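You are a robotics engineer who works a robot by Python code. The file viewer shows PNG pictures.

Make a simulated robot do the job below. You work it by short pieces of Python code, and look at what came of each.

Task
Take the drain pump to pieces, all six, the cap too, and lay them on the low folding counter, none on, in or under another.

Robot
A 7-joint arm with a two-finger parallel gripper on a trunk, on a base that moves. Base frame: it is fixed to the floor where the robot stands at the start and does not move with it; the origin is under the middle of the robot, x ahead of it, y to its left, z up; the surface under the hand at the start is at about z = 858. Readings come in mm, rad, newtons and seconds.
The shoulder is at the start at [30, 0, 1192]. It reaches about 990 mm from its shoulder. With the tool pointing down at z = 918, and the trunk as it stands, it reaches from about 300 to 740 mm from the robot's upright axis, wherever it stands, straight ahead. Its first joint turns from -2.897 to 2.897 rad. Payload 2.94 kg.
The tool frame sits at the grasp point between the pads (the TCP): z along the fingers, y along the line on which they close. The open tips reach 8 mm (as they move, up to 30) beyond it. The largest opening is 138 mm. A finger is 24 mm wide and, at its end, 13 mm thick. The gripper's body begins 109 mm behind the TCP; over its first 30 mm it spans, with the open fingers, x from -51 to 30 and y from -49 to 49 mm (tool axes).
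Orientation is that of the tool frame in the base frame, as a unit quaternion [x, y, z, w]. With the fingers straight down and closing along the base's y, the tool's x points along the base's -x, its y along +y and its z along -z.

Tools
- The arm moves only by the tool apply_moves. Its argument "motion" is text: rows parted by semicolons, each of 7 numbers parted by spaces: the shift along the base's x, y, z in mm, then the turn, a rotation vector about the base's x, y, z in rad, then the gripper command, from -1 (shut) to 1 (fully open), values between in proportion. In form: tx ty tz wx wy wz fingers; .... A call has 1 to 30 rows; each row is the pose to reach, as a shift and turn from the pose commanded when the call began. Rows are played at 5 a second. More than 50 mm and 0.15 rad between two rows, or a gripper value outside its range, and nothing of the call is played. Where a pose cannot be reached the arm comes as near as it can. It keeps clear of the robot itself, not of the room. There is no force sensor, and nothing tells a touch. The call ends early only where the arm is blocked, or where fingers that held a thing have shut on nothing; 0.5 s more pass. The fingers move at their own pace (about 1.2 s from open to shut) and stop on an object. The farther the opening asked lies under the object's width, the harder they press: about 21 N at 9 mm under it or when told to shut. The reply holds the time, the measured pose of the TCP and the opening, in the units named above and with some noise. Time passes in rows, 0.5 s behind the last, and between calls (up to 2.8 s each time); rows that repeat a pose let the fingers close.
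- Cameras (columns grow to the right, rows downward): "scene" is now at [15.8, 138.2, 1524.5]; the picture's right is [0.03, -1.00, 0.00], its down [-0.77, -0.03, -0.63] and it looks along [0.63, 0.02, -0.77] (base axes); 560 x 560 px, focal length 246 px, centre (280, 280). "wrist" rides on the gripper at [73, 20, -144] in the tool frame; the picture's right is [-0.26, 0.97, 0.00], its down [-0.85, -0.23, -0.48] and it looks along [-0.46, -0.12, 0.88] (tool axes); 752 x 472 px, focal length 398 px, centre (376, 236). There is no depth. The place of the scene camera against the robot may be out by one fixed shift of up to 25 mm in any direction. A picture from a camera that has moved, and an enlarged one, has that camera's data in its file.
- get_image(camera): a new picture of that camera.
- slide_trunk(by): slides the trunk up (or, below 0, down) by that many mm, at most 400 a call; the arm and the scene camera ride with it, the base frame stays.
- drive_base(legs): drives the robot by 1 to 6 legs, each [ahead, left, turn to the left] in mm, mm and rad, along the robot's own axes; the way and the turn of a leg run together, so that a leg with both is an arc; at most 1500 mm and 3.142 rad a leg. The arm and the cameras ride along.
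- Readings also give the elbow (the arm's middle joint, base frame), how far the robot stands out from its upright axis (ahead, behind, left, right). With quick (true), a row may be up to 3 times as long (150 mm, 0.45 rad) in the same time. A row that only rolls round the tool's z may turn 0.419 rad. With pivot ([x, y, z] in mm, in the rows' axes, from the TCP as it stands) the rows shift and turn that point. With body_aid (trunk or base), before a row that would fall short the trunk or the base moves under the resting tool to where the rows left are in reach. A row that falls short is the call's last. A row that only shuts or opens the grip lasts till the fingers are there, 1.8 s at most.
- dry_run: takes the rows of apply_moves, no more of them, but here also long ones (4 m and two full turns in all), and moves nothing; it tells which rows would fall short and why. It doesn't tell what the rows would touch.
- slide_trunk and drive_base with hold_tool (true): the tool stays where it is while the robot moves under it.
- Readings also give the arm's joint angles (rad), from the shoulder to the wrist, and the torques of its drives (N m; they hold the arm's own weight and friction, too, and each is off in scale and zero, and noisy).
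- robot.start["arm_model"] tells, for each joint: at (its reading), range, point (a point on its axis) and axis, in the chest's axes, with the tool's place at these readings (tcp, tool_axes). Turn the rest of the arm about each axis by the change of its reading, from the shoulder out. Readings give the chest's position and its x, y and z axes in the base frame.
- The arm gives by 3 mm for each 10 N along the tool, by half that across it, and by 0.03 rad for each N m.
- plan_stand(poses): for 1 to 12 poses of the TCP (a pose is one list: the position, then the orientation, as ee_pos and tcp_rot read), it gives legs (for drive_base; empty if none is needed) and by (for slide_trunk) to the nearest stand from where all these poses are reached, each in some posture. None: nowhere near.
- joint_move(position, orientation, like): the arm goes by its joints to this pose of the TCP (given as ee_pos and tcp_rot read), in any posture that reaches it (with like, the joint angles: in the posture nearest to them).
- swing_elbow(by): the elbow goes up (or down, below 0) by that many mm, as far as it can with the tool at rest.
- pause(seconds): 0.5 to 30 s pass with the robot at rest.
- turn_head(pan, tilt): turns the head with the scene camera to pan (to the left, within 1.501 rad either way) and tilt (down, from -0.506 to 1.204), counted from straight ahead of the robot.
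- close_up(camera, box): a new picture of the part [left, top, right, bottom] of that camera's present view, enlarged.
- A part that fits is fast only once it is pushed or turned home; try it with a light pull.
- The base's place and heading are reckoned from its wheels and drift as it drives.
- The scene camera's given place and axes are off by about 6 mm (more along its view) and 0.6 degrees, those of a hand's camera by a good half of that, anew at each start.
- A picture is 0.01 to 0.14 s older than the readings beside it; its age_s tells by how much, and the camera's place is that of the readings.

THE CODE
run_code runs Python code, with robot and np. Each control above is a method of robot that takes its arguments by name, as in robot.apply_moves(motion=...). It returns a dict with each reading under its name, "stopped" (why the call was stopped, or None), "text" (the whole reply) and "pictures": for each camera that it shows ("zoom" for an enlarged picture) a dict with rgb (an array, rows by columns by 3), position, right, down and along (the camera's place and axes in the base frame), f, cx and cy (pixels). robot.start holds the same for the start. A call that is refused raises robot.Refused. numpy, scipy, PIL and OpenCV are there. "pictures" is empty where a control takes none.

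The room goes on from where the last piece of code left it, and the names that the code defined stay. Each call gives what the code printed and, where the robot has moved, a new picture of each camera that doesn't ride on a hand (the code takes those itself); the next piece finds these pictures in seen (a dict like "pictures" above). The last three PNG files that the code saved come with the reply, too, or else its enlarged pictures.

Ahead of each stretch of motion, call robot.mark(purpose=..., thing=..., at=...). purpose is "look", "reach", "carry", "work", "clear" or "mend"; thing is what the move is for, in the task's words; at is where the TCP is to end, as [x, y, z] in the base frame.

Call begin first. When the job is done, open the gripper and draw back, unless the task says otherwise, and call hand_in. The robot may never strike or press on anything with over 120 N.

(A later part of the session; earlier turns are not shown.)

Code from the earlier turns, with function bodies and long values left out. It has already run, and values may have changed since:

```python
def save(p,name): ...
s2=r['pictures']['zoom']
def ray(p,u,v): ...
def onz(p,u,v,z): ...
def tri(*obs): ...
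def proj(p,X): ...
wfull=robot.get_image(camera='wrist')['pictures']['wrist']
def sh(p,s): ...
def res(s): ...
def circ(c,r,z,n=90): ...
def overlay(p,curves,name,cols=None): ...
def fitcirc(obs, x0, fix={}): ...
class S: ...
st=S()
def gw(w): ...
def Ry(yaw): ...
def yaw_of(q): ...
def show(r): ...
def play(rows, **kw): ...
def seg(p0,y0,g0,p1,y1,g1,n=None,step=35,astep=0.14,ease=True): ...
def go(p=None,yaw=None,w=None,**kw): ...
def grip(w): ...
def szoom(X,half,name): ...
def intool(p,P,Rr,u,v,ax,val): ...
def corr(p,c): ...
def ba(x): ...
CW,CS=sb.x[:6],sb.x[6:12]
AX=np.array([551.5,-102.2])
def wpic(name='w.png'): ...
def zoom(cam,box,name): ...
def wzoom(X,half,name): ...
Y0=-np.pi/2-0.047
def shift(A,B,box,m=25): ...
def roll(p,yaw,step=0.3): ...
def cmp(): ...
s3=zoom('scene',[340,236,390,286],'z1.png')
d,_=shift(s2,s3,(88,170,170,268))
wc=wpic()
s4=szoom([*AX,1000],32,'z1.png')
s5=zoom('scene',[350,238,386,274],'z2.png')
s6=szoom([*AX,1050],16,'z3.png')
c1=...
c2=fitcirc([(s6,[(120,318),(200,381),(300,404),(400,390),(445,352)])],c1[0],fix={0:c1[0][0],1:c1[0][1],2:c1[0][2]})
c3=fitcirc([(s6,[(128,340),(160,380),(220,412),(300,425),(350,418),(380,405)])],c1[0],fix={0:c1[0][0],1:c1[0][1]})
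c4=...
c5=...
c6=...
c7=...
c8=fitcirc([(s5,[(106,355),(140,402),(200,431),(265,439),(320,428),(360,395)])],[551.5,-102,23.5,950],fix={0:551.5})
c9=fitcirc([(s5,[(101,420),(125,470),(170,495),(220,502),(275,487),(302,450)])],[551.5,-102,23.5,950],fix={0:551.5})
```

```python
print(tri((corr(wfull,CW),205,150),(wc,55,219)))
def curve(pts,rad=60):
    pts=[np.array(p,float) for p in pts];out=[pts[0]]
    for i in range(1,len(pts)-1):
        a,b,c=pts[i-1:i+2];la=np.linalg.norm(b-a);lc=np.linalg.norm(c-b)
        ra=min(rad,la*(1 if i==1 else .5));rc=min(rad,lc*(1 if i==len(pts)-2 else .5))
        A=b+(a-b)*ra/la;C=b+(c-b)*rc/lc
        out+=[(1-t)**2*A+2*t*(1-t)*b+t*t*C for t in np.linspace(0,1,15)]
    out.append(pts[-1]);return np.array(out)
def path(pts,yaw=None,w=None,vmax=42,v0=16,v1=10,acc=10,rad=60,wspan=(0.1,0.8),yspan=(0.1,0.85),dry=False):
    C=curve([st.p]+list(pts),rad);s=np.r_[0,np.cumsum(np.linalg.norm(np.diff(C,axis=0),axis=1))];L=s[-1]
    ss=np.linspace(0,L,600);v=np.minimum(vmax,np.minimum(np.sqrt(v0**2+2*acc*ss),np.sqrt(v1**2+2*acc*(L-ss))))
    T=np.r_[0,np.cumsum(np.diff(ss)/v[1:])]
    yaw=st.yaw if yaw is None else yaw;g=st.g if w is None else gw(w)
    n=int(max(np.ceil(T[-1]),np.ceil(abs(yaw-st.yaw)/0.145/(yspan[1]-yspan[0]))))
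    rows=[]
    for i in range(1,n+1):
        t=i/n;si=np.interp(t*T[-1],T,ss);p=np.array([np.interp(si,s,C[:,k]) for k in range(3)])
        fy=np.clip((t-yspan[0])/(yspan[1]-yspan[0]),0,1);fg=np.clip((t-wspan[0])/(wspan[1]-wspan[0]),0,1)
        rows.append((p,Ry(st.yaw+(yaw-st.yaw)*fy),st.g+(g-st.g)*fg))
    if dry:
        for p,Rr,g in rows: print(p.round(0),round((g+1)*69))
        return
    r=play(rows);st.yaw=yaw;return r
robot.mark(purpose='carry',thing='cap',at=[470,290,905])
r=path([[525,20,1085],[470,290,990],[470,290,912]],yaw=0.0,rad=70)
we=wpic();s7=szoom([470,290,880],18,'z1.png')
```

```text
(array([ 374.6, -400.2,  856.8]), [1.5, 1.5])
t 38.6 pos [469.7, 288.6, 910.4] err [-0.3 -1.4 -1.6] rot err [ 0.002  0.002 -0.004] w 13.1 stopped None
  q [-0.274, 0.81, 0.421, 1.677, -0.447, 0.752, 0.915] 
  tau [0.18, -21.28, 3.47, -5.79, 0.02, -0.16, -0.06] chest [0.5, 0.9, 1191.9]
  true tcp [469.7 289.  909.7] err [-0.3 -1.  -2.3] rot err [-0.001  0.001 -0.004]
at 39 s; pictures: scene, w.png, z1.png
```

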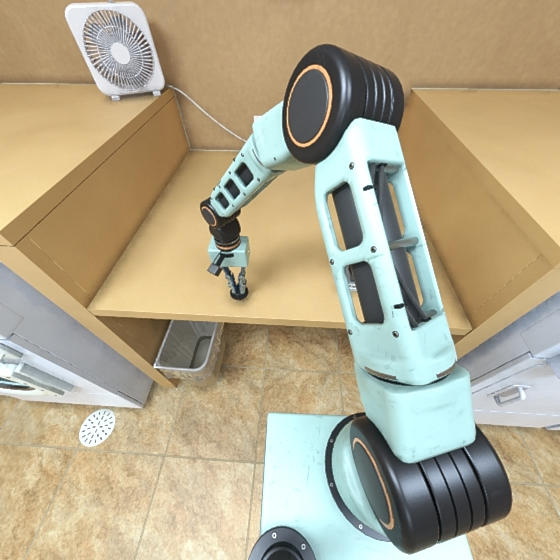

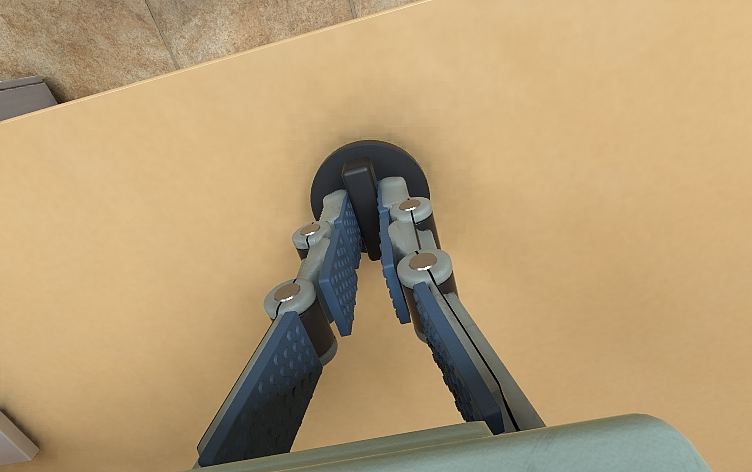

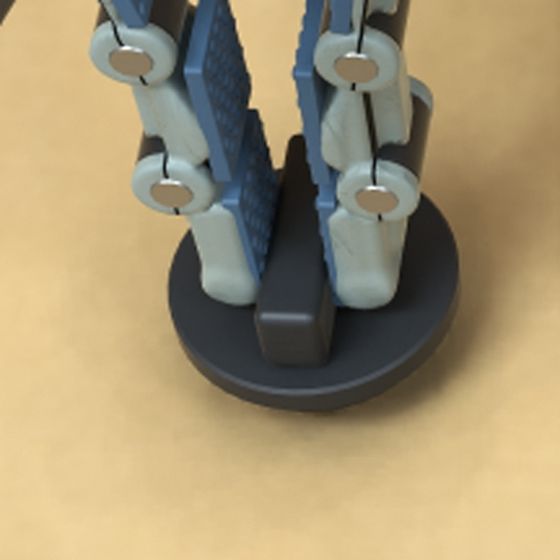

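```python
r=go([470,290,905.5],n=2,ease=False)
we=wpic(None);s8=szoom([470,290,880],18,'z1.png')
```

```text
t 39.2 pos [469.0, 288.4, 907.2] err [-1.  -1.6  1.7] rot err [ 0.     0.    -0.004] w 13.1 stopped None
  q [-0.281, 0.822, 0.415, 1.674, -0.45, 0.744, 0.918] 
  tau [-0.06, -19.34, 3.37, -5.7, 0.02, -0.1, -0.04] chest [0.2, 0.8, 1191.9]
  true tcp [469.9 289.7 905.6] err [-0.1 -0.3  0.1] rot err [-0.002 -0.    -0.003]
at 39 s; pictures: scene, z1.png
```

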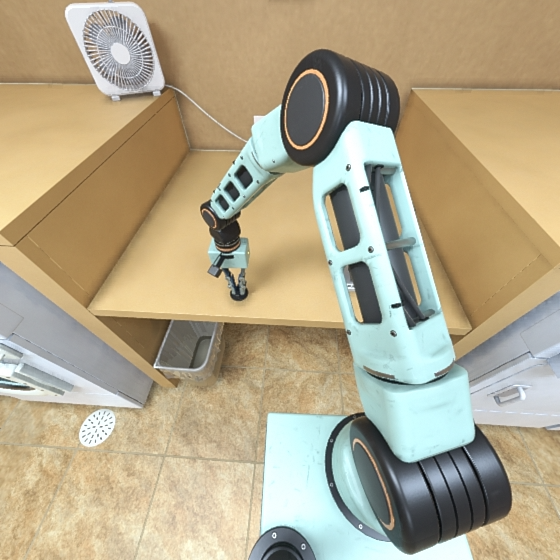

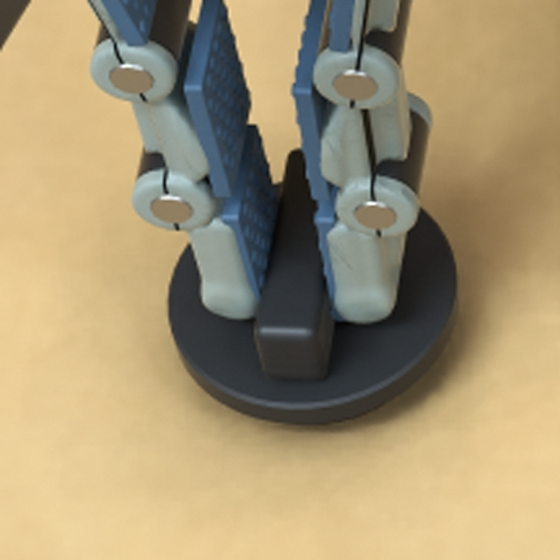

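```python
p=[470,290,904.5]
play([(p,st.R,-1)])
robot.mark(purpose='clear',thing='cap',at=[470,290,950])
grip(26)
s9=szoom([470,290,880],18,'z2.png')
robot.mark(purpose='reach',thing='filter basket',at=[551.5,-102,1002])
r=path([[470,290,1000],[530,0,1062],[AX[0],AX[1]+0.5,1062],[AX[0],AX[1]+0.5,1028]],w=16,rad=70,wspan=(0.4,0.5))
we=wpic(None);wf=wzoom([*AX,985],75,'w.png');s7=szoom([*AX,985],20,'z1.png')
```

```text
t 39.6 pos [468.9, 288.5, 907.2] err [-1.1 -1.5  2.7] rot err [ 0.     0.    -0.004] w 13.1 stopped None
  q [-0.283, 0.822, 0.414, 1.672, -0.452, 0.744, 0.92] 
  tau [0.53, -18.69, 3.45, -5.38, 0.09, -0.27, -0.12] chest [0.2, 0.8, 1191.9]
t 40.4 pos [469.0, 288.5, 904.1] err [-1.  -1.5 -0.4] rot err [ 0.     0.    -0.004] w 26.0 stopped None
  q [-0.284, 0.824, 0.412, 1.674, -0.452, 0.74, 0.92] 
  tau [0.78, -21.2, 3.56, -5.45, 0.1, -0.14, -0.06] chest [0.3, 0.9, 1191.8]
t 43.7 pos [549.8, -100.0, 1028.0] err [-1.7  1.7  0. ] rot err [ 0.002  0.    -0.002] w 16.2 stopped None
  q [0.504, 0.614, 0.436, 1.613, -0.297, 0.981, 0.03] 
  tau [-0.05, -19.12, 2.67, -6.66, -0.04, -0.17, -0.04] chest [0.2, 0.9, 1191.4]
  true tcp [ 551.   -99.5 1028.6] err [-0.5  2.2  0.6] rot err [ 0.001 -0.001  0.   ]
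at 44 s; pictures: scene, z2.png, w.png, z1.png
```

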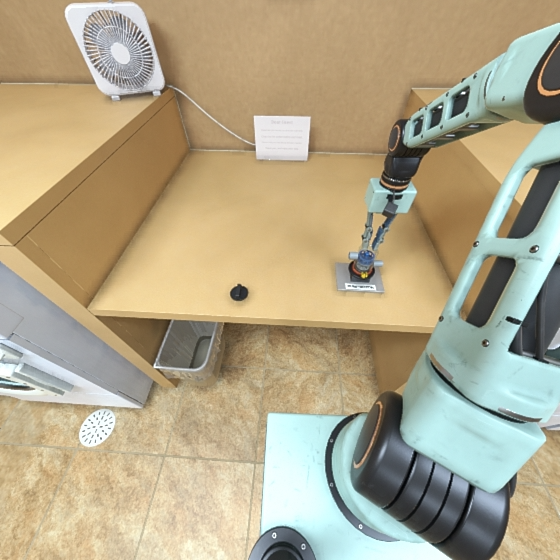

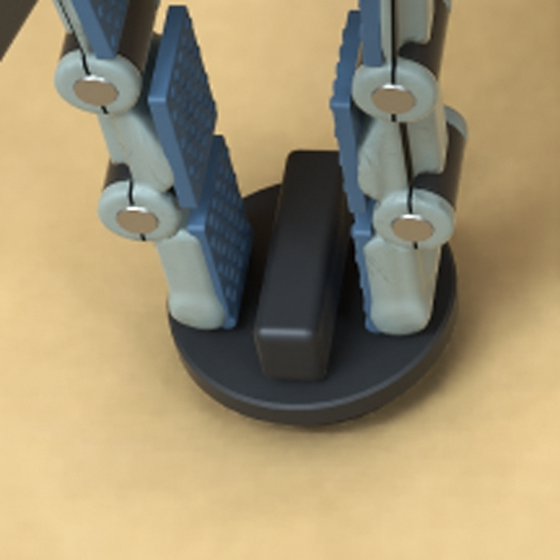

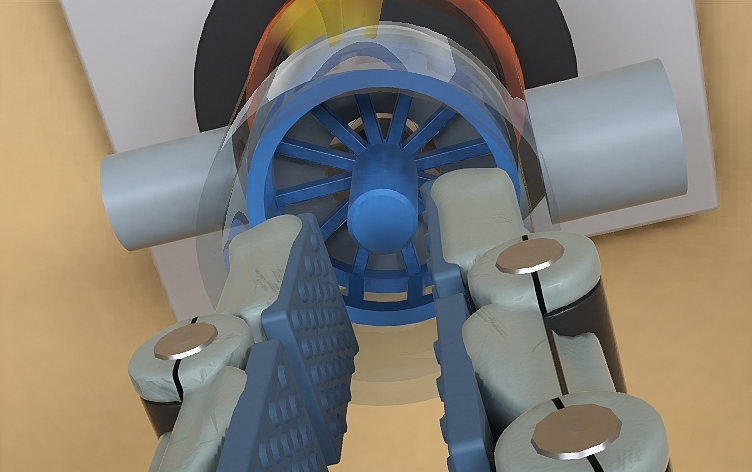

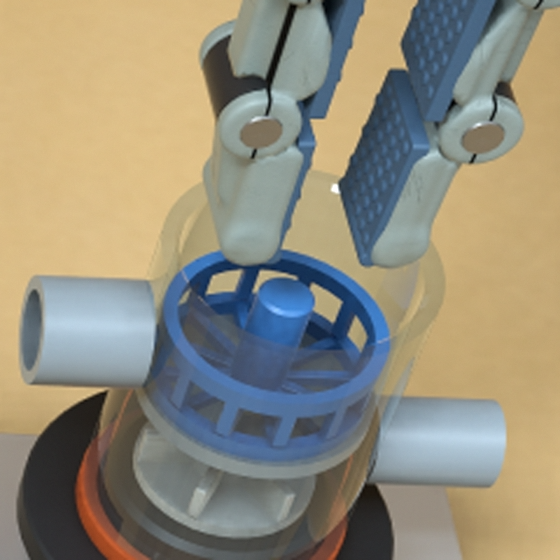

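```python
print('stem',tri((wf,383,221),(s7,287,297)),onz(wf,383,221,977.7))
cb=fitcirc([(wf,[(246,200),(275,115),(330,79),(380,70),(450,87),(505,140),(390,326)]),(s7,[(162,312),(190,266),(250,249),(340,275),(390,345),(355,398),(290,408),(210,380)])],[551.5,-102,24,970]);print('basket',cb)
print('tipR front',tri((wf,313,215),(s7,360,262)),' tipR back',tri((wf,358,350),(s7,339,184)))
def fingers(P,Rr,w,z=30):
    return [P+Rr.apply([[12,s*w/2,z],[12,s*(w/2+13),z],[-12,s*(w/2+13),z],[-12,s*w/2,z],[12,s*w/2,z]]) for s in(1,-1)]
cv=[circ(AX,29,988.6),circ(AX,25,988.6),circ(AX,6,977.7),circ(AX,24,970)]+fingers(st.tp,st.tR,16.2)
overlay(wf,cv,'o1.png');overlay(s7,cv,'o2.png')
```

```text
stem (array([ 551.9, -101.8,  977.9]), [0.5, 0.5]) [ 552.219 -101.393  977.7  ]
basket (array([ 552.9, -102.5,   23.9,  967.6]), 0.42)
tipR front (array([ 539.6, -108.6, 1000.3]), [0.4, 0.4])  tipR back (array([ 562.7, -108.6, 1000.7]), [0.6, 0.6])
at 44 s; pictures: o1.png, o2.png
```

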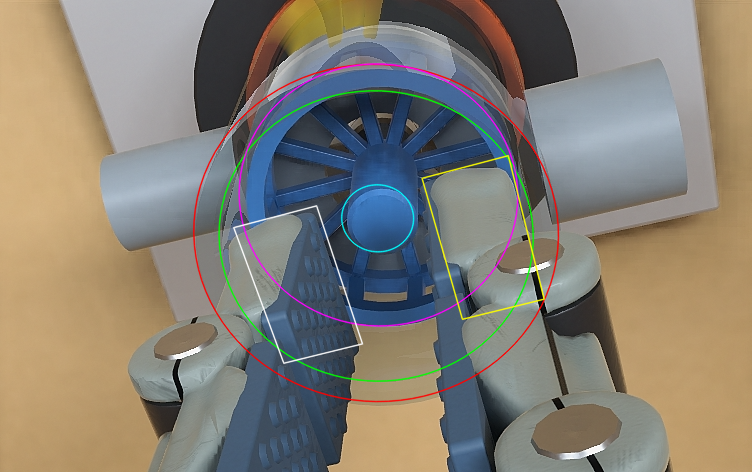

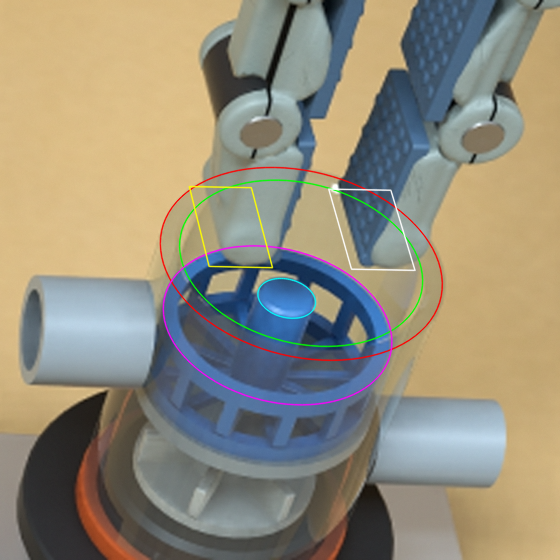

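```python
T=np.array([552.0,-101.5])
go([552.2,-102.4,1021],n=2,ease=False);wpic(None)
e=st.tp[:2]-T;print(e)
if np.linalg.norm(e)<1.6:
    go([*(st.p[:2]-0.7*e),1000.5],n=4,ease=False);wpic(None)
wf=wzoom([*AX,985],75,'w.png');s7=szoom([*AX,985],20,'z1.png')
```

```text
t 44.3 pos [551.1, -101.4, 1021.0] err [-1.1  1.   0. ] rot err [ 0.     0.    -0.002] w 16.2 stopped None
  q [0.503, 0.628, 0.431, 1.613, -0.302, 0.967, 0.031] 
  tau [0.56, -19.78, 3.03, -6.64, 0.02, -0.13, -0.04] chest [0.4, 0.9, 1191.4]
  true tcp [ 550.7 -102.2 1021.7] err [-1.5  0.2  0.7] rot err [-0.002 -0.001 -0.001]
[-1.252 -0.678]
t 45.4 pos [552.2, -103.1, 1000.5] err [-0.9 -1.2  0. ] rot err [ 0.     0.    -0.002] w 16.2 stopped None
  q [0.492, 0.658, 0.417, 1.627, -0.314, 0.923, 0.04] 
  tau [0.58, -20.42, 2.85, -6.5, 0.05, -0.13, -0.05] chest [0.4, 0.9, 1191.4]
  true tcp [ 552.4 -101.8  999.5] err [-0.7  0.2 -1. ] rot err [ 0.001 -0.001  0.   ]
at 45 s; pictures: scene, w.png, z1.png
```

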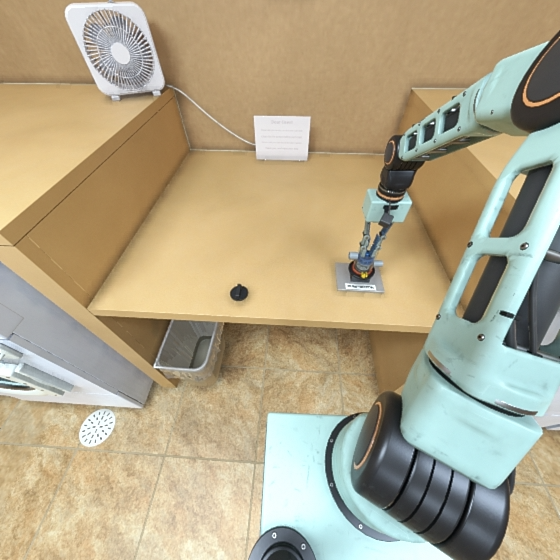

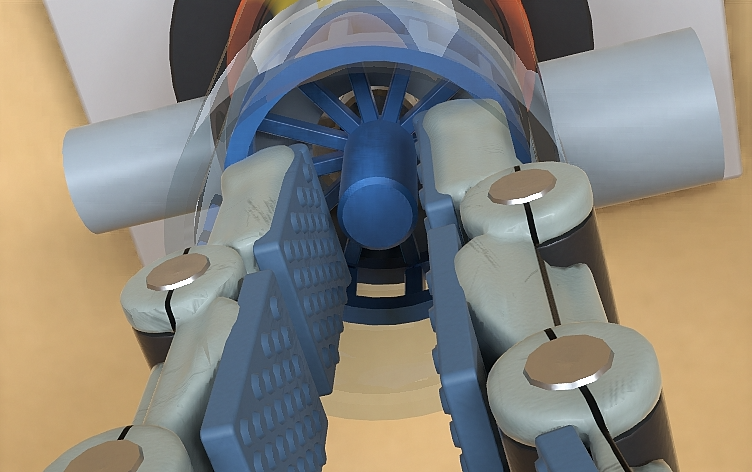

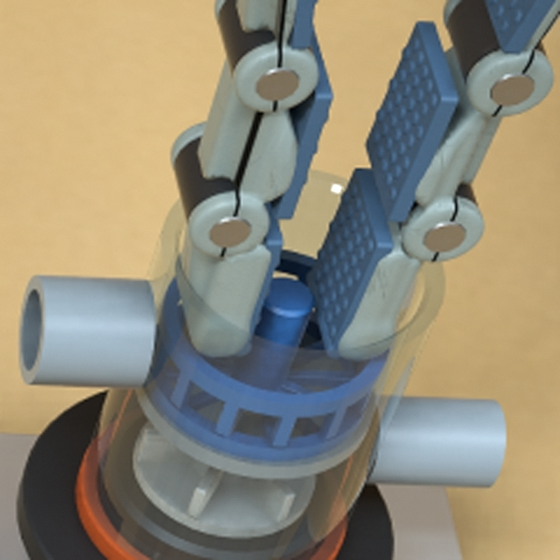

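```python
grip(0);wpic(None);zg=st.tp[2]
robot.mark(purpose='carry',thing='filter basket',at=[470,185,906])
go([552.4,-101.9,1010],n=2,ease=False);wpic(None)
s3=zoom('scene',[340,236,390,286],'z2.png');d,_=shift(s2,s3,(88,170,170,268));print(d)
if d[1]>-6:
    r=go([552.2,-101.9,1056],n=5,ease=False)
wc=wpic();s4=szoom([*AX,985],27,'z1.png')
```

```text
t 46.2 pos [552.1, -102.6, 1000.5] err [-1.  -0.7  0. ] rot err [ 0.     0.    -0.002] w 11.9 stopped None
  q [0.49, 0.658, 0.417, 1.625, -0.314, 0.925, 0.04] 
  tau [0.56, -19.96, 2.96, -6.79, 0.06, -0.05, -0.07] chest [0.3, 0.9, 1191.4]
  true tcp [ 552.9 -101.9  999.8] err [-0.2  0.  -0.7] rot err [ 0.    -0.001 -0.   ]
t 47.0 pos [551.7, -102.6, 1011.0] err [-0.7 -0.7  1. ] rot err [ 0.    -0.004 -0.002] w 11.9 stopped None
  q [0.494, 0.644, 0.421, 1.618, -0.307, 0.942, 0.035] 
  tau [0.61, -19.56, 3.13, -7.1, 0.14, 0.03, -0.11] chest [0.3, 0.9, 1191.4]
  true tcp [ 552.9 -103.  1011. ] err [ 0.5 -1.1  1. ] rot err [-0.002 -0.003 -0.   ]
[ 0.5 -1. ]
t 48.3 pos [552.2, -103.0, 1058.1] err [ 0.  -1.1  2.1] rot err [ 0.    -0.004 -0.002] w 11.9 stopped None
  q [0.525, 0.585, 0.464, 1.576, -0.29, 1.047, 0.019] 
  tau [0.15, -18.35, 2.95, -7.54, 0.09, 0.03, -0.08] chest [0.4, -0.4, 1192.4]
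  true tcp [ 552.6 -101.6 1056.6] err [0.4 0.3 0.6] rot err [-0.001 -0.002 -0.001]
at 48 s; pictures: scene, z2.png, w.png, z1.png
```

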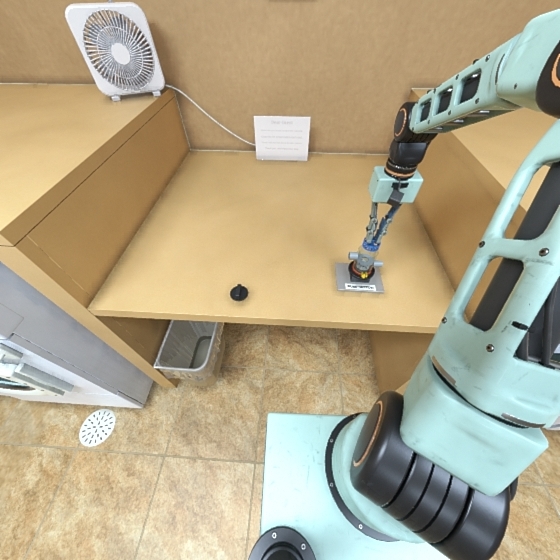

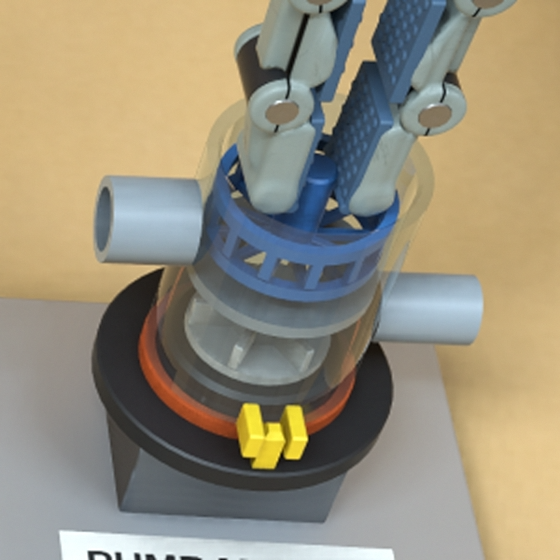

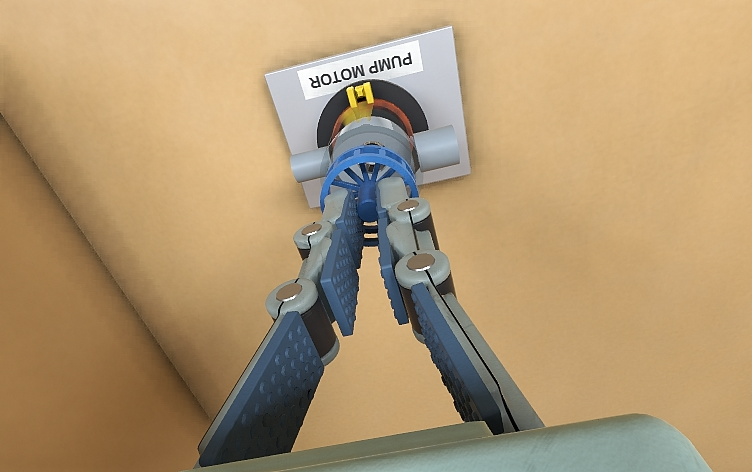

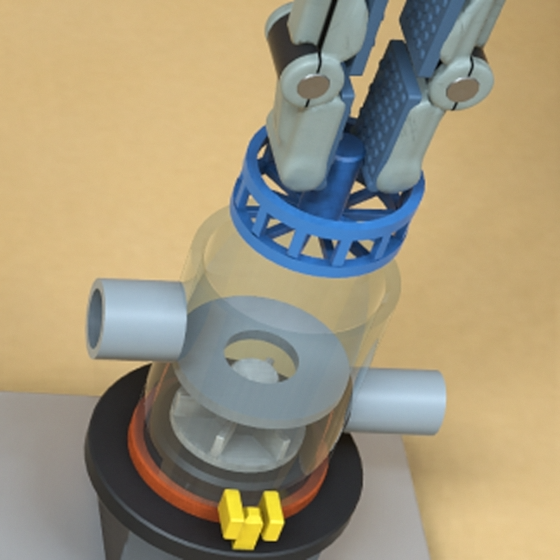

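```python
c7=fitcirc([(s4,[(231,210),(245,243),(285,268),(335,277),(385,266),(412,230)])],[552.6,-102,24,1010],fix={0:552.6,2:24});print('basket bottom',c7, st.tp[2]-c7[0][3])
r=path([[545,-40,1066],[470,185,1000],[470,185,905.5]],rad=70,v1=6,acc=8)
we=wpic();s7=szoom([470,185,880],18,'z1.png')
```

```text
basket bottom (array([ 552.6, -104.4,   24. , 1007.1]), 0.67) 49.4543919766694
t 51.3 pos [470.3, 184.3, 906.7] err [ 0.3 -0.7  1.2] rot err [ 0.    -0.002 -0.002] w 11.9 stopped None
  q [-0.089, 0.724, 0.393, 1.868, -0.442, 0.637, 0.754] 
  tau [0.26, -18.82, 2.73, -4.9, 0.0, -0.18, -0.08] chest [0.4, -0.4, 1192.5]
  true tcp [470.  183.9 905.5] err [-0.  -1.1 -0. ] rot err [-0.001 -0.003 -0.001]
at 51 s; pictures: scene, w.png, z1.png
```

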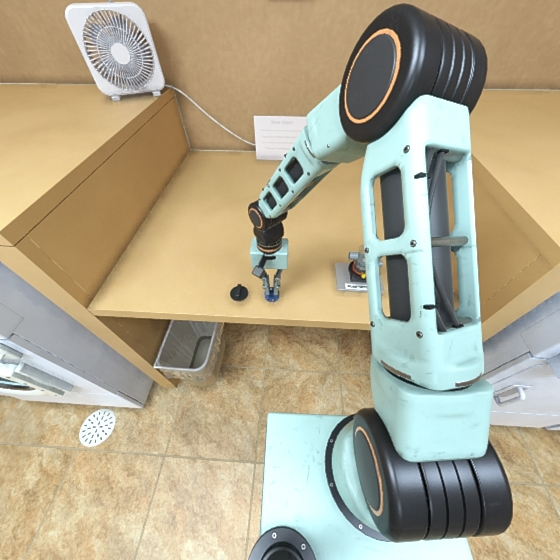

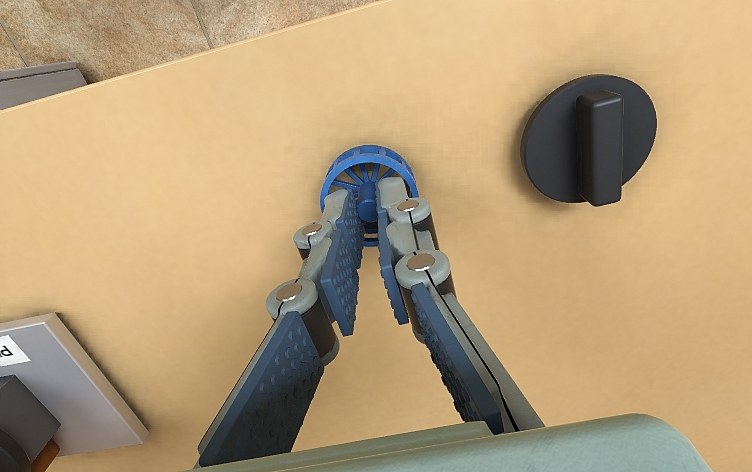

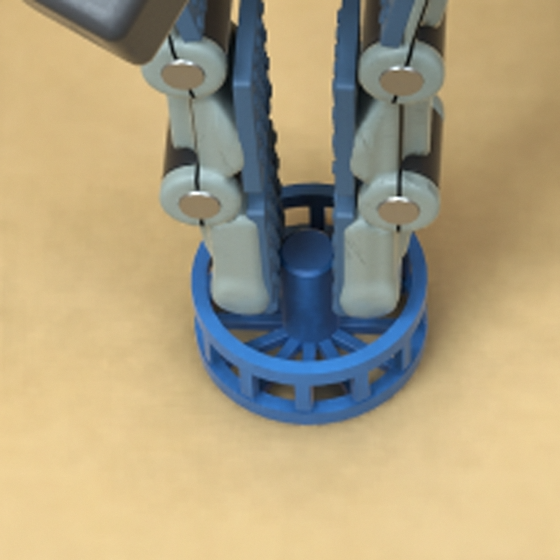

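```python
robot.mark(purpose='clear',thing='filter basket',at=[470,185,950])
grip(17)
s9=szoom([470,185,880],18,'z2.png')
robot.mark(purpose='reach',thing='pump housing',at=[552,-102,994])
r=path([[470,185,1000],[530,-30,1060],[552.3,-102,1060],[552.3,-102,1027]],yaw=Y0,w=76,rad=70,wspan=(0.25,0.7),yspan=(0.12,0.92))
we=wpic();s7=szoom([*AX,965],27,'z1.png')
```

```text
t 51.9 pos [470.3, 184.2, 906.5] err [ 0.3 -0.8  1. ] rot err [ 0.    -0.002 -0.002] w 16.8 stopped None
  q [-0.089, 0.724, 0.391, 1.868, -0.442, 0.635, 0.752] 
  tau [0.55, -18.62, 3.02, -5.21, 0.09, -0.06, -0.11] chest [0.4, -0.4, 1192.5]
t 55.1 pos [552.0, -103.2, 1028.0] err [-0.3 -1.2  1. ] rot err [ 0.001 -0.004  0.002] w 76.1 stopped None
  q [0.253, 0.585, 0.079, 1.604, -0.051, 0.955, 1.459] 
  tau [0.09, -20.01, 0.6, -6.98, -0.04, -0.16, -0.12] chest [0.5, -0.4, 1192.2]
  true tcp [ 552.8 -103.2 1028.6] err [ 0.5 -1.2  1.6] rot err [0.003 0.001 0.002]
at 55 s; pictures: scene, z2.png, w.png, z1.png
```

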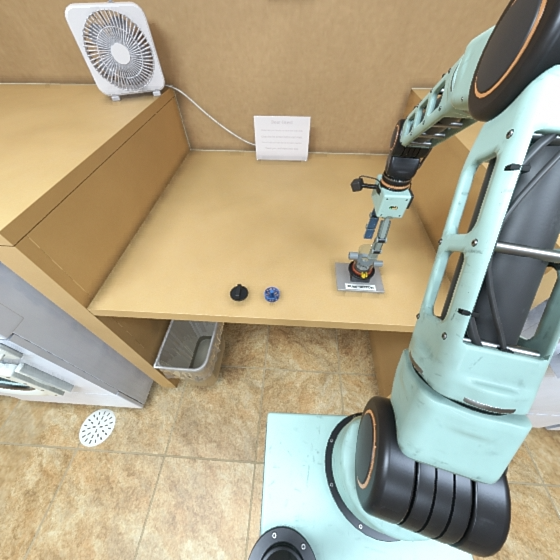

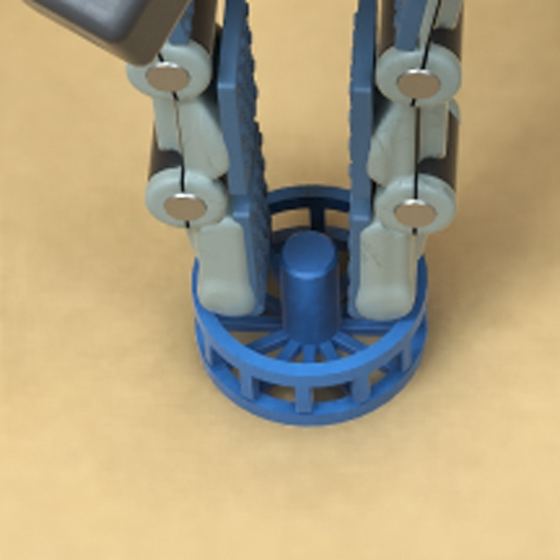

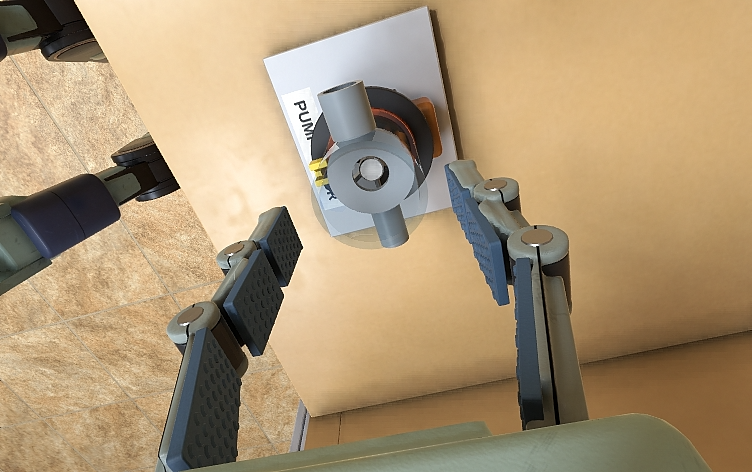

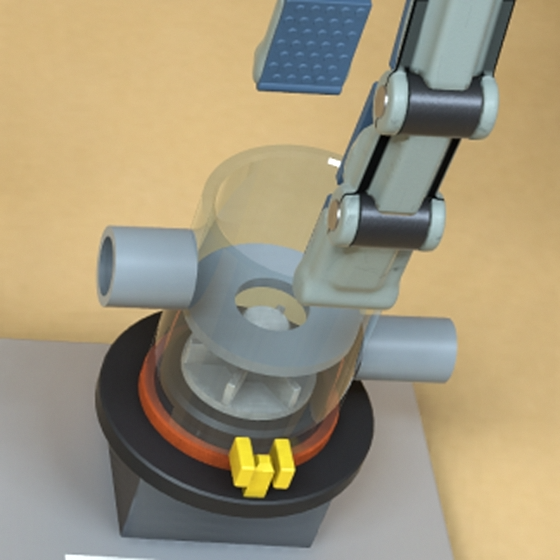

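```python
print('tips at 76',intool(we,st.tp,st.tR,285,207,0,11.9),intool(we,st.tp,st.tR,302.5,247,0,-11.9),intool(we,st.tp,st.tR,444.5,167,0,11.9))
go([552.0,-101.5,993],n=3);wpic(None)
grip(46);wh=wpic('w0.png');zg=st.tp[2]
robot.mark(purpose='carry',thing='pump housing',at=[610,290,936])
go([552.0,-101.7,1008],n=3,ease=False);wpic(None)
s7=szoom([*AX,965],27,'z1.png')
```

```text
tips at 76 [ 11.9 -38.   25.6] [-11.9 -38.7  28.3] [11.9 37.2 23.6]
t 56.0 pos [550.8, -101.1, 992.7] err [-1.2  0.4 -0.3] rot err [ 0.001 -0.001  0.002] w 76.1 stopped None
  q [0.244, 0.632, 0.072, 1.634, -0.052, 0.874, 1.463] 
  tau [0.92, -19.37, 0.55, -7.12, 0.05, -0.09, -0.13] chest [0.3, -0.3, 1192.2]
  true tcp [ 551.9 -100.8  993.3] err [-0.1  0.7  0.3] rot err [-0.    -0.002  0.003]
t 56.8 pos [550.9, -101.3, 992.7] err [-1.1  0.2 -0.3] rot err [-0.    -0.003  0.002] w 58.9 stopped None
  q [0.246, 0.632, 0.072, 1.634, -0.052, 0.874, 1.463] 
  tau [0.45, -20.11, 0.8, -6.83, 0.06, -0.07, -0.06] chest [0.4, -0.4, 1192.2]
  true tcp [ 552.  -101.   993.3] err [-0.   0.5  0.3] rot err [-0.    -0.002  0.003]
t 57.9 pos [552.3, -102.9, 1007.9] err [ 0.3 -1.2 -0.1] rot err [ 0.003 -0.003  0.002] w 58.9 stopped None
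  q [0.246, 0.609, 0.07, 1.625, -0.049, 0.906, 1.459] 
  tau [0.12, -20.3, 0.81, -7.24, -0.03, -0.06, -0.03] chest [0.5, -0.5, 1192.1]
  true tcp [ 551.4 -100.9 1007.8] err [-0.6  0.8 -0.2] rot err [-0.001 -0.003  0.002]
at 58 s; pictures: scene, w0.png, z1.png
```

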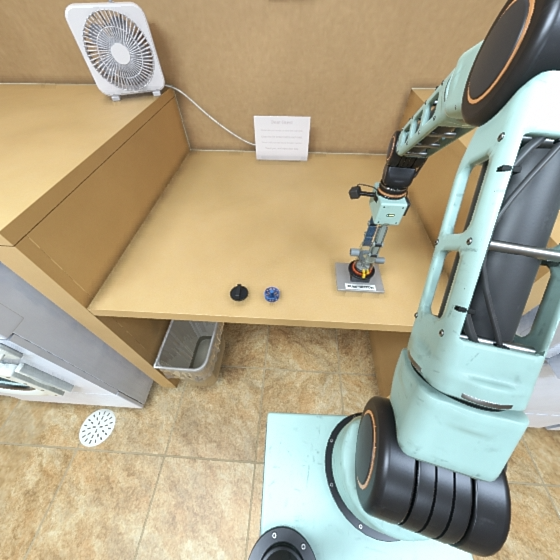

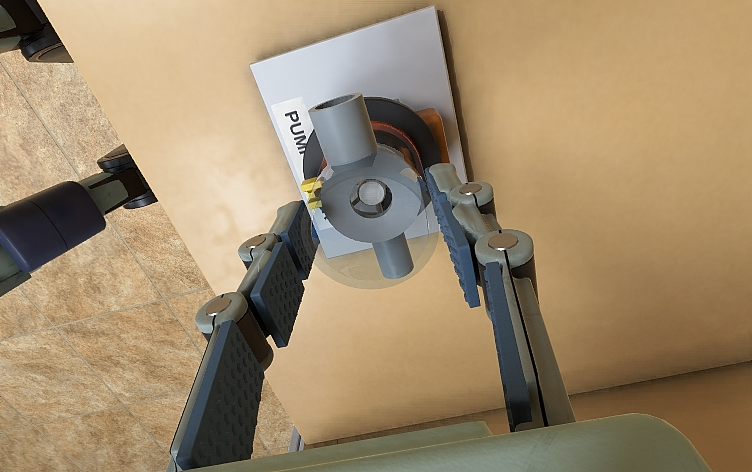

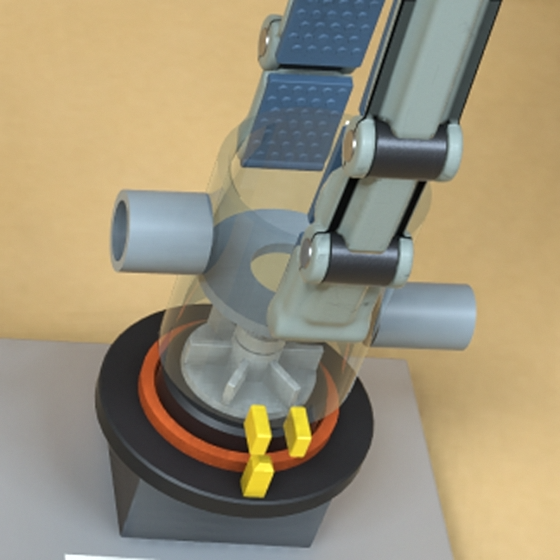

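```python
go([552.0,-101.7,1052],n=3,ease=False);wh2=wpic()
s7=szoom([*AX,965],27,'z1.png');s8=szoom([*AX,925],16,'z2.png')
```

```text
t 58.9 pos [552.8, -100.3, 1053.5] err [0.8 1.4 1.5] rot err [ 0.001 -0.001  0.002] w 58.9 stopped None
  q [0.241, 0.55, 0.068, 1.58, -0.04, 1.011, 1.456] 
  tau [0.23, -19.68, 0.78, -8.09, 0.04, -0.1, -0.04] chest [0.6, -0.4, 1192.1]
  true tcp [ 553.8  -99.9 1052.9] err [1.8 1.8 0.9] rot err [-0.001 -0.001  0.004]
at 59 s; pictures: scene, w.png, z1.png, z2.png
```

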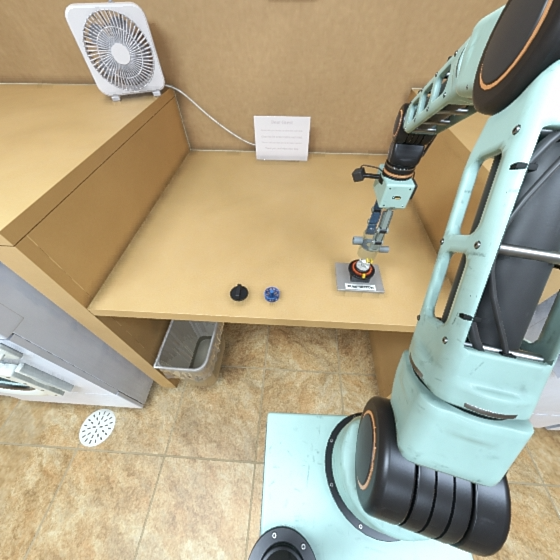

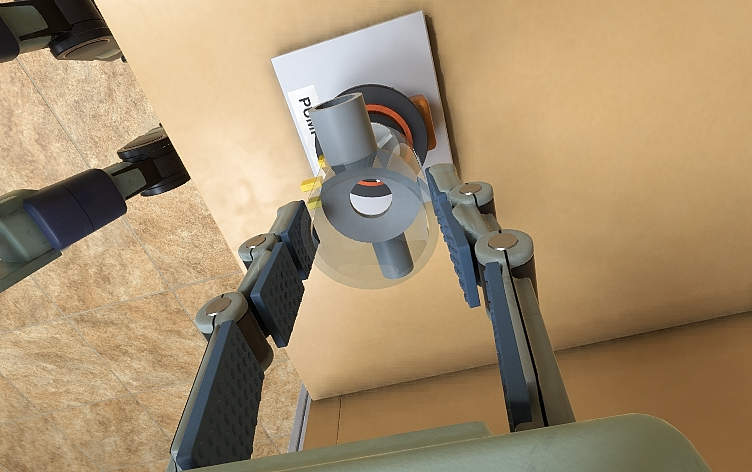

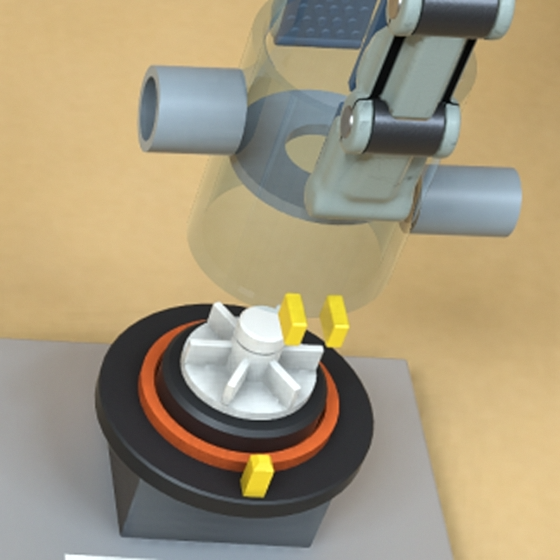

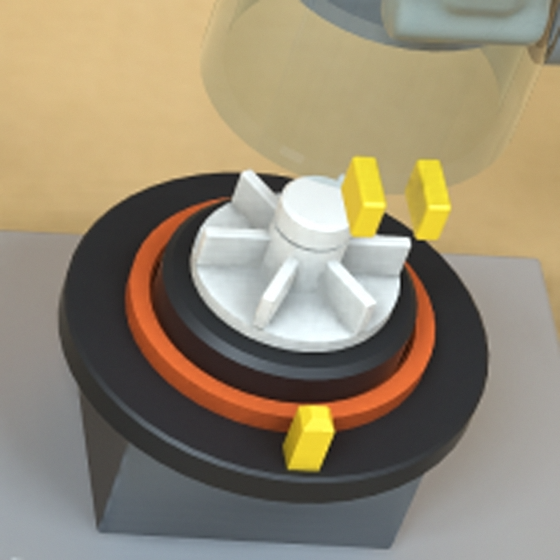

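```python
F={0:552.0}
h=fitcirc([(s8,[(202,65),(220,122),(280,168),(340,188),(450,182),(500,160)])],[553.8,-101,29.5,974],fix={0:553.8,2:29.5});print('housing bottom',h,st.tp[2]-h[0][3])
c1=fitcirc([(s8,[(128,283),(145,340),(200,390),(270,415),(350,416),(410,383),(436,325),(420,280),(150,235),(200,204)])],[552,-102,30,914],fix=F);print('seal top out',c1)
c2=fitcirc([(s8,[(135,335),(200,405),(270,429),(350,430),(410,396)])],[552,-102,30,910],fix={0:552,1:c1[0][1],2:c1[0][2]});print('seal bot out',c2)
c3=fitcirc([(s8,[(152,285),(170,340),(220,380),(300,402),(360,394),(405,360)])],[552,-102,30,910],fix={0:552,3:c1[0][3]});print('seal top in',c3)
c4=fitcirc([(s8,[(65,285),(90,375),(170,447),(310,483),(420,455),(487,350),(460,275),(240,172),(120,205)])],[552,-102,42,910],fix=F);print('flange top',c4)
c5=fitcirc([(s8,[(194,250),(215,305),(270,338),(320,344),(375,324),(400,280)])],[552,-102,20,925],fix=F);print('imp disc top',c5)
c6=fitcirc([(s8,[(280,200),(290,183),(315,177),(340,186),(325,232),(295,222)])],[552,-102,7,945],fix=F);print('hub top',c6)
c7=fitcirc([(s8,[(168,280),(190,325),(240,360),(310,374),(370,360),(410,320)])],[552,-102,24,920],fix=F);print('spigot top',c7)
overlay(s8,[circ(c[0][:2],c[0][2],c[0][3]) for c in (h,c1,c2,c3,c4,c5,c6,c7)],'o1.png')
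```

```text
housing bottom (array([ 553.8, -101.8,   29.5,  975. ]), 0.57) 77.86603374268543
seal top out (array([ 552. , -102.3,   29.9,  913.6]), 0.23)
seal bot out (array([ 552. , -102.3,   29.9,  909.7]), 0.42)
seal top in (array([ 552. , -102.6,   25.5,  913.6]), 0.13)
flange top (array([ 552. , -102.3,   41.6,  908.5]), 0.47)
imp disc top (array([ 552. , -102.4,   19.9,  924.5]), 0.34)
hub top (array([ 552. , -102.3,    7.2,  943. ]), 0.08)
spigot top (array([ 552. , -102.1,   23.8,  920.1]), 0.29)
at 59 s; pictures: o1.png
```

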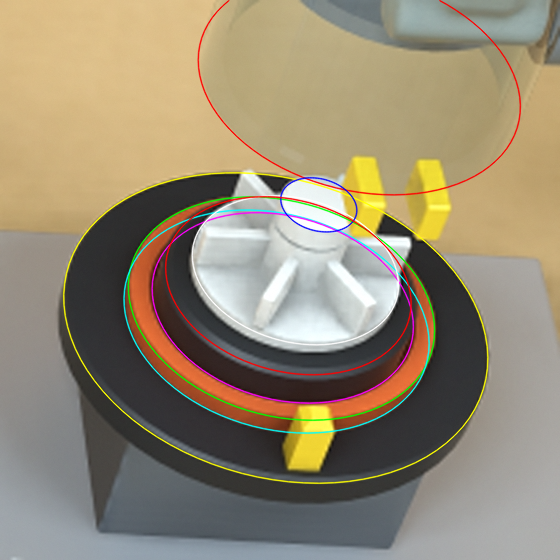

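```python
robot.mark(purpose='carry',thing='pump housing',at=[600,300,937])
r=path([[560,-20,1056],[600,300,1020],[600,300,937.5]],rad=70,v1=6,acc=8)
we=wpic();s7=szoom([600,300,895],26,'z1.png')
```

```text
t 62.2 pos [600.6, 298.8, 937.4] err [ 0.6 -1.2 -0.1] rot err [ 0.001 -0.001  0.002] w 58.9 stopped None
  q [-0.428, 1.009, 0.113, 1.089, -0.112, 1.045, 2.159] 
  tau [0.5, -25.37, 1.09, -7.53, 0.05, -0.19, -0.08] chest [0.7, -0.0, 1192.2]
  true tcp [599.4 300.5 937.4] err [-0.6  0.5 -0.1] rot err [-0.001 -0.002  0.002]
at 62 s; pictures: scene, w.png, z1.png
```

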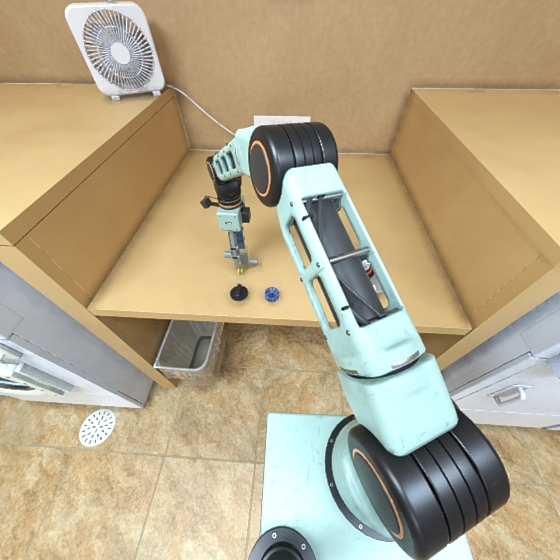

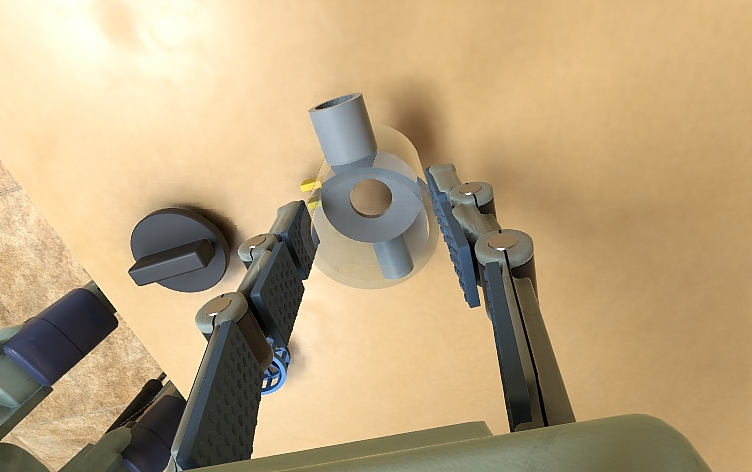

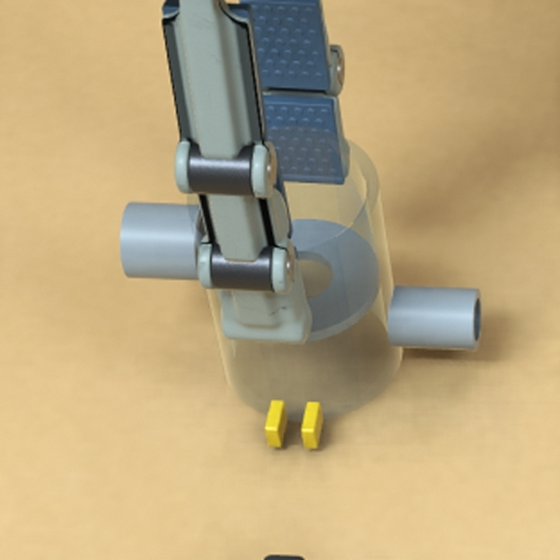

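```python
robot.mark(purpose='clear',thing='pump housing',at=[600,300,990])
grip(74)
s9=szoom([600,300,895],26,'z2.png')
robot.mark(purpose='reach',thing='impeller',at=[552,-102,965])
r=path([[600,300,1030],[552.2,-102,1025],[552.2,-102,988]],yaw=0.0,w=28,rad=42,wspan=(0.3,0.8),yspan=(0.18,0.92))
we=wpic(None);wf=wzoom([*AX,930],60,'w.png');s8=szoom([*AX,925],16,'z1.png')
```

```text
t 62.8 pos [600.6, 298.8, 937.1] err [ 0.6 -1.2 -0.4] rot err [ 0.001 -0.001  0.002] w 73.8 stopped None
  q [-0.428, 1.009, 0.113, 1.089, -0.112, 1.045, 2.159] 
  tau [0.44, -25.13, 1.07, -7.68, 0.04, -0.05, -0.07] chest [0.7, -0.0, 1192.2]
t 66.5 pos [552.9, -101.2, 988.1] err [0.7 0.8 0.1] rot err [0.006 0.004 0.   ] w 28.2 stopped None
  q [0.501, 0.686, 0.431, 1.627, -0.337, 0.906, 0.054] 
  tau [0.83, -20.25, 2.78, -6.27, -0.04, -0.16, -0.02] chest [0.8, 0.1, 1191.8]
  true tcp [ 553.4 -100.7  988.3] err [1.2 1.3 0.3] rot err [ 0.003  0.    -0.   ]
at 66 s; pictures: scene, z2.png, w.png, z1.png
```

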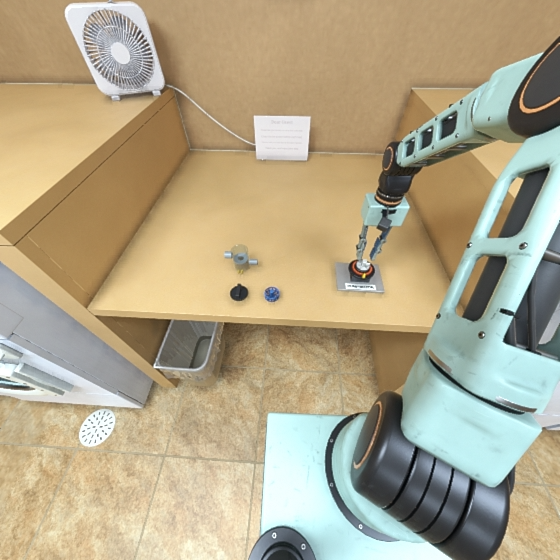

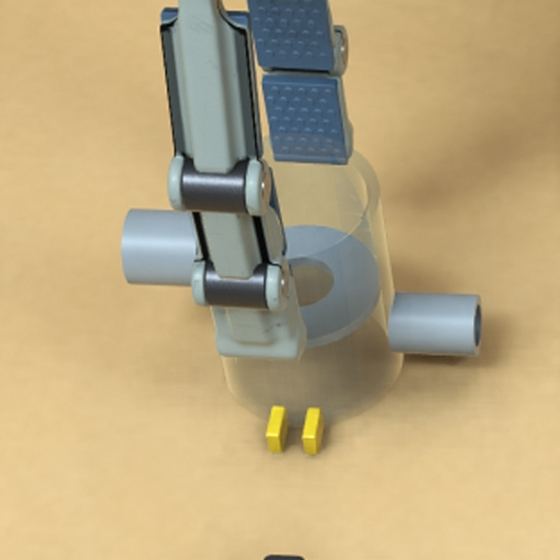

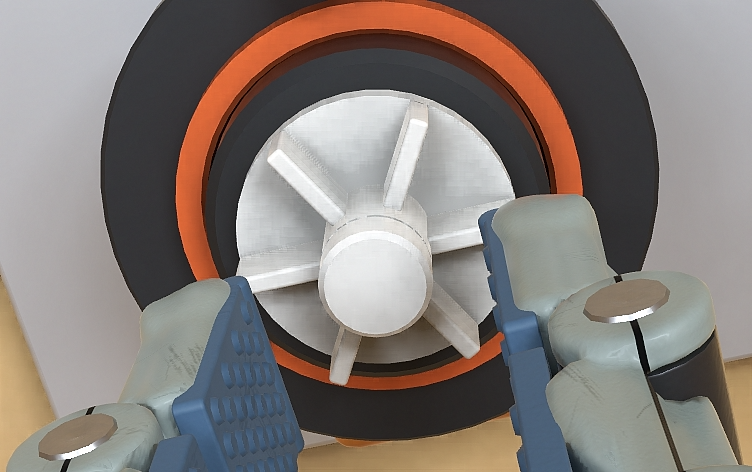

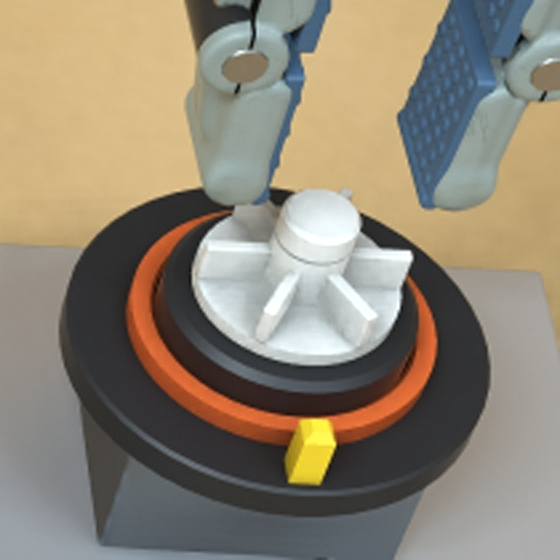

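```python
a=tri((wf,417,112),(s8,271,313));b=tri((wf,274,157),(s8,373,316));c=tri((wf,377,288),(s8,322,217));print(a,b,c)
zv=(a[0][2]+b[0][2])/2
zt=max(zv+1.2,932)+30;print(zt)
go([551.8,-102.3,zt],n=3);wpic(None)
grip(0);wi0=wpic(None);zg=st.tp[2]
s8=szoom([*AX,935],18,'z2.png')
robot.mark(purpose='work',thing='impeller',at=[552,-102,zt+8])
go([551.8,-102.1,zt+7],n=3,ease=False);wi1=wpic()
s9=szoom([*AX,935],18,'z1.png')
```

```text
(array([535.1, -92.1, 933.8]), [0.2, 0.2]) (array([ 536.3, -112.1,  932.3]), [0.3, 0.3]) (array([ 554.3, -103.2,  940.9]), [0.5, 0.5])
964.25
t 67.4 pos [552.5, -103.5, 965.1] err [ 0.7 -1.2  0.9] rot err [ 0.004  0.004 -0.002] w 28.2 stopped None
  q [0.49, 0.721, 0.414, 1.635, -0.351, 0.862, 0.065] 
  tau [0.05, -19.99, 2.93, -6.14, -0.04, -0.13, -0.02] chest [0.8, -0.0, 1191.8]
  true tcp [ 552.4 -101.4  964.8] err [0.6 0.9 0.5] rot err [ 0.004  0.001 -0.   ]
t 68.2 pos [551.6, -102.9, 965.0] err [-0.2 -0.6  0.8] rot err [ 0.     0.004 -0.002] w 15.1 stopped None
  q [0.489, 0.721, 0.412, 1.637, -0.353, 0.862, 0.066] 
  tau [-0.94, -20.57, 4.03, -6.13, 0.4, -0.14, -0.02] chest [0.7, -0.2, 1191.8]
  true tcp [ 551.9 -102.4  965.3] err [ 0.1 -0.1  1. ] rot err [ 0.002  0.001 -0.002]
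t 69.1 pos [552.7, -103.6, 972.6] err [ 0.9 -1.5  1.4] rot err [ 0.002  0.002 -0.002] w 15.1 stopped None
  q [0.51, 0.712, 0.438, 1.637, -0.365, 0.874, 0.073] 
  tau [0.31, -20.27, 3.13, -6.03, 0.1, 0.02, -0.02] chest [0.9, -0.0, 1192.4]
  true tcp [ 552.9 -102.6  972.1] err [ 1.1 -0.5  0.9] rot err [ 0.004  0.    -0.001]
at 69 s; pictures: scene, z2.png, w.png, z1.png
```

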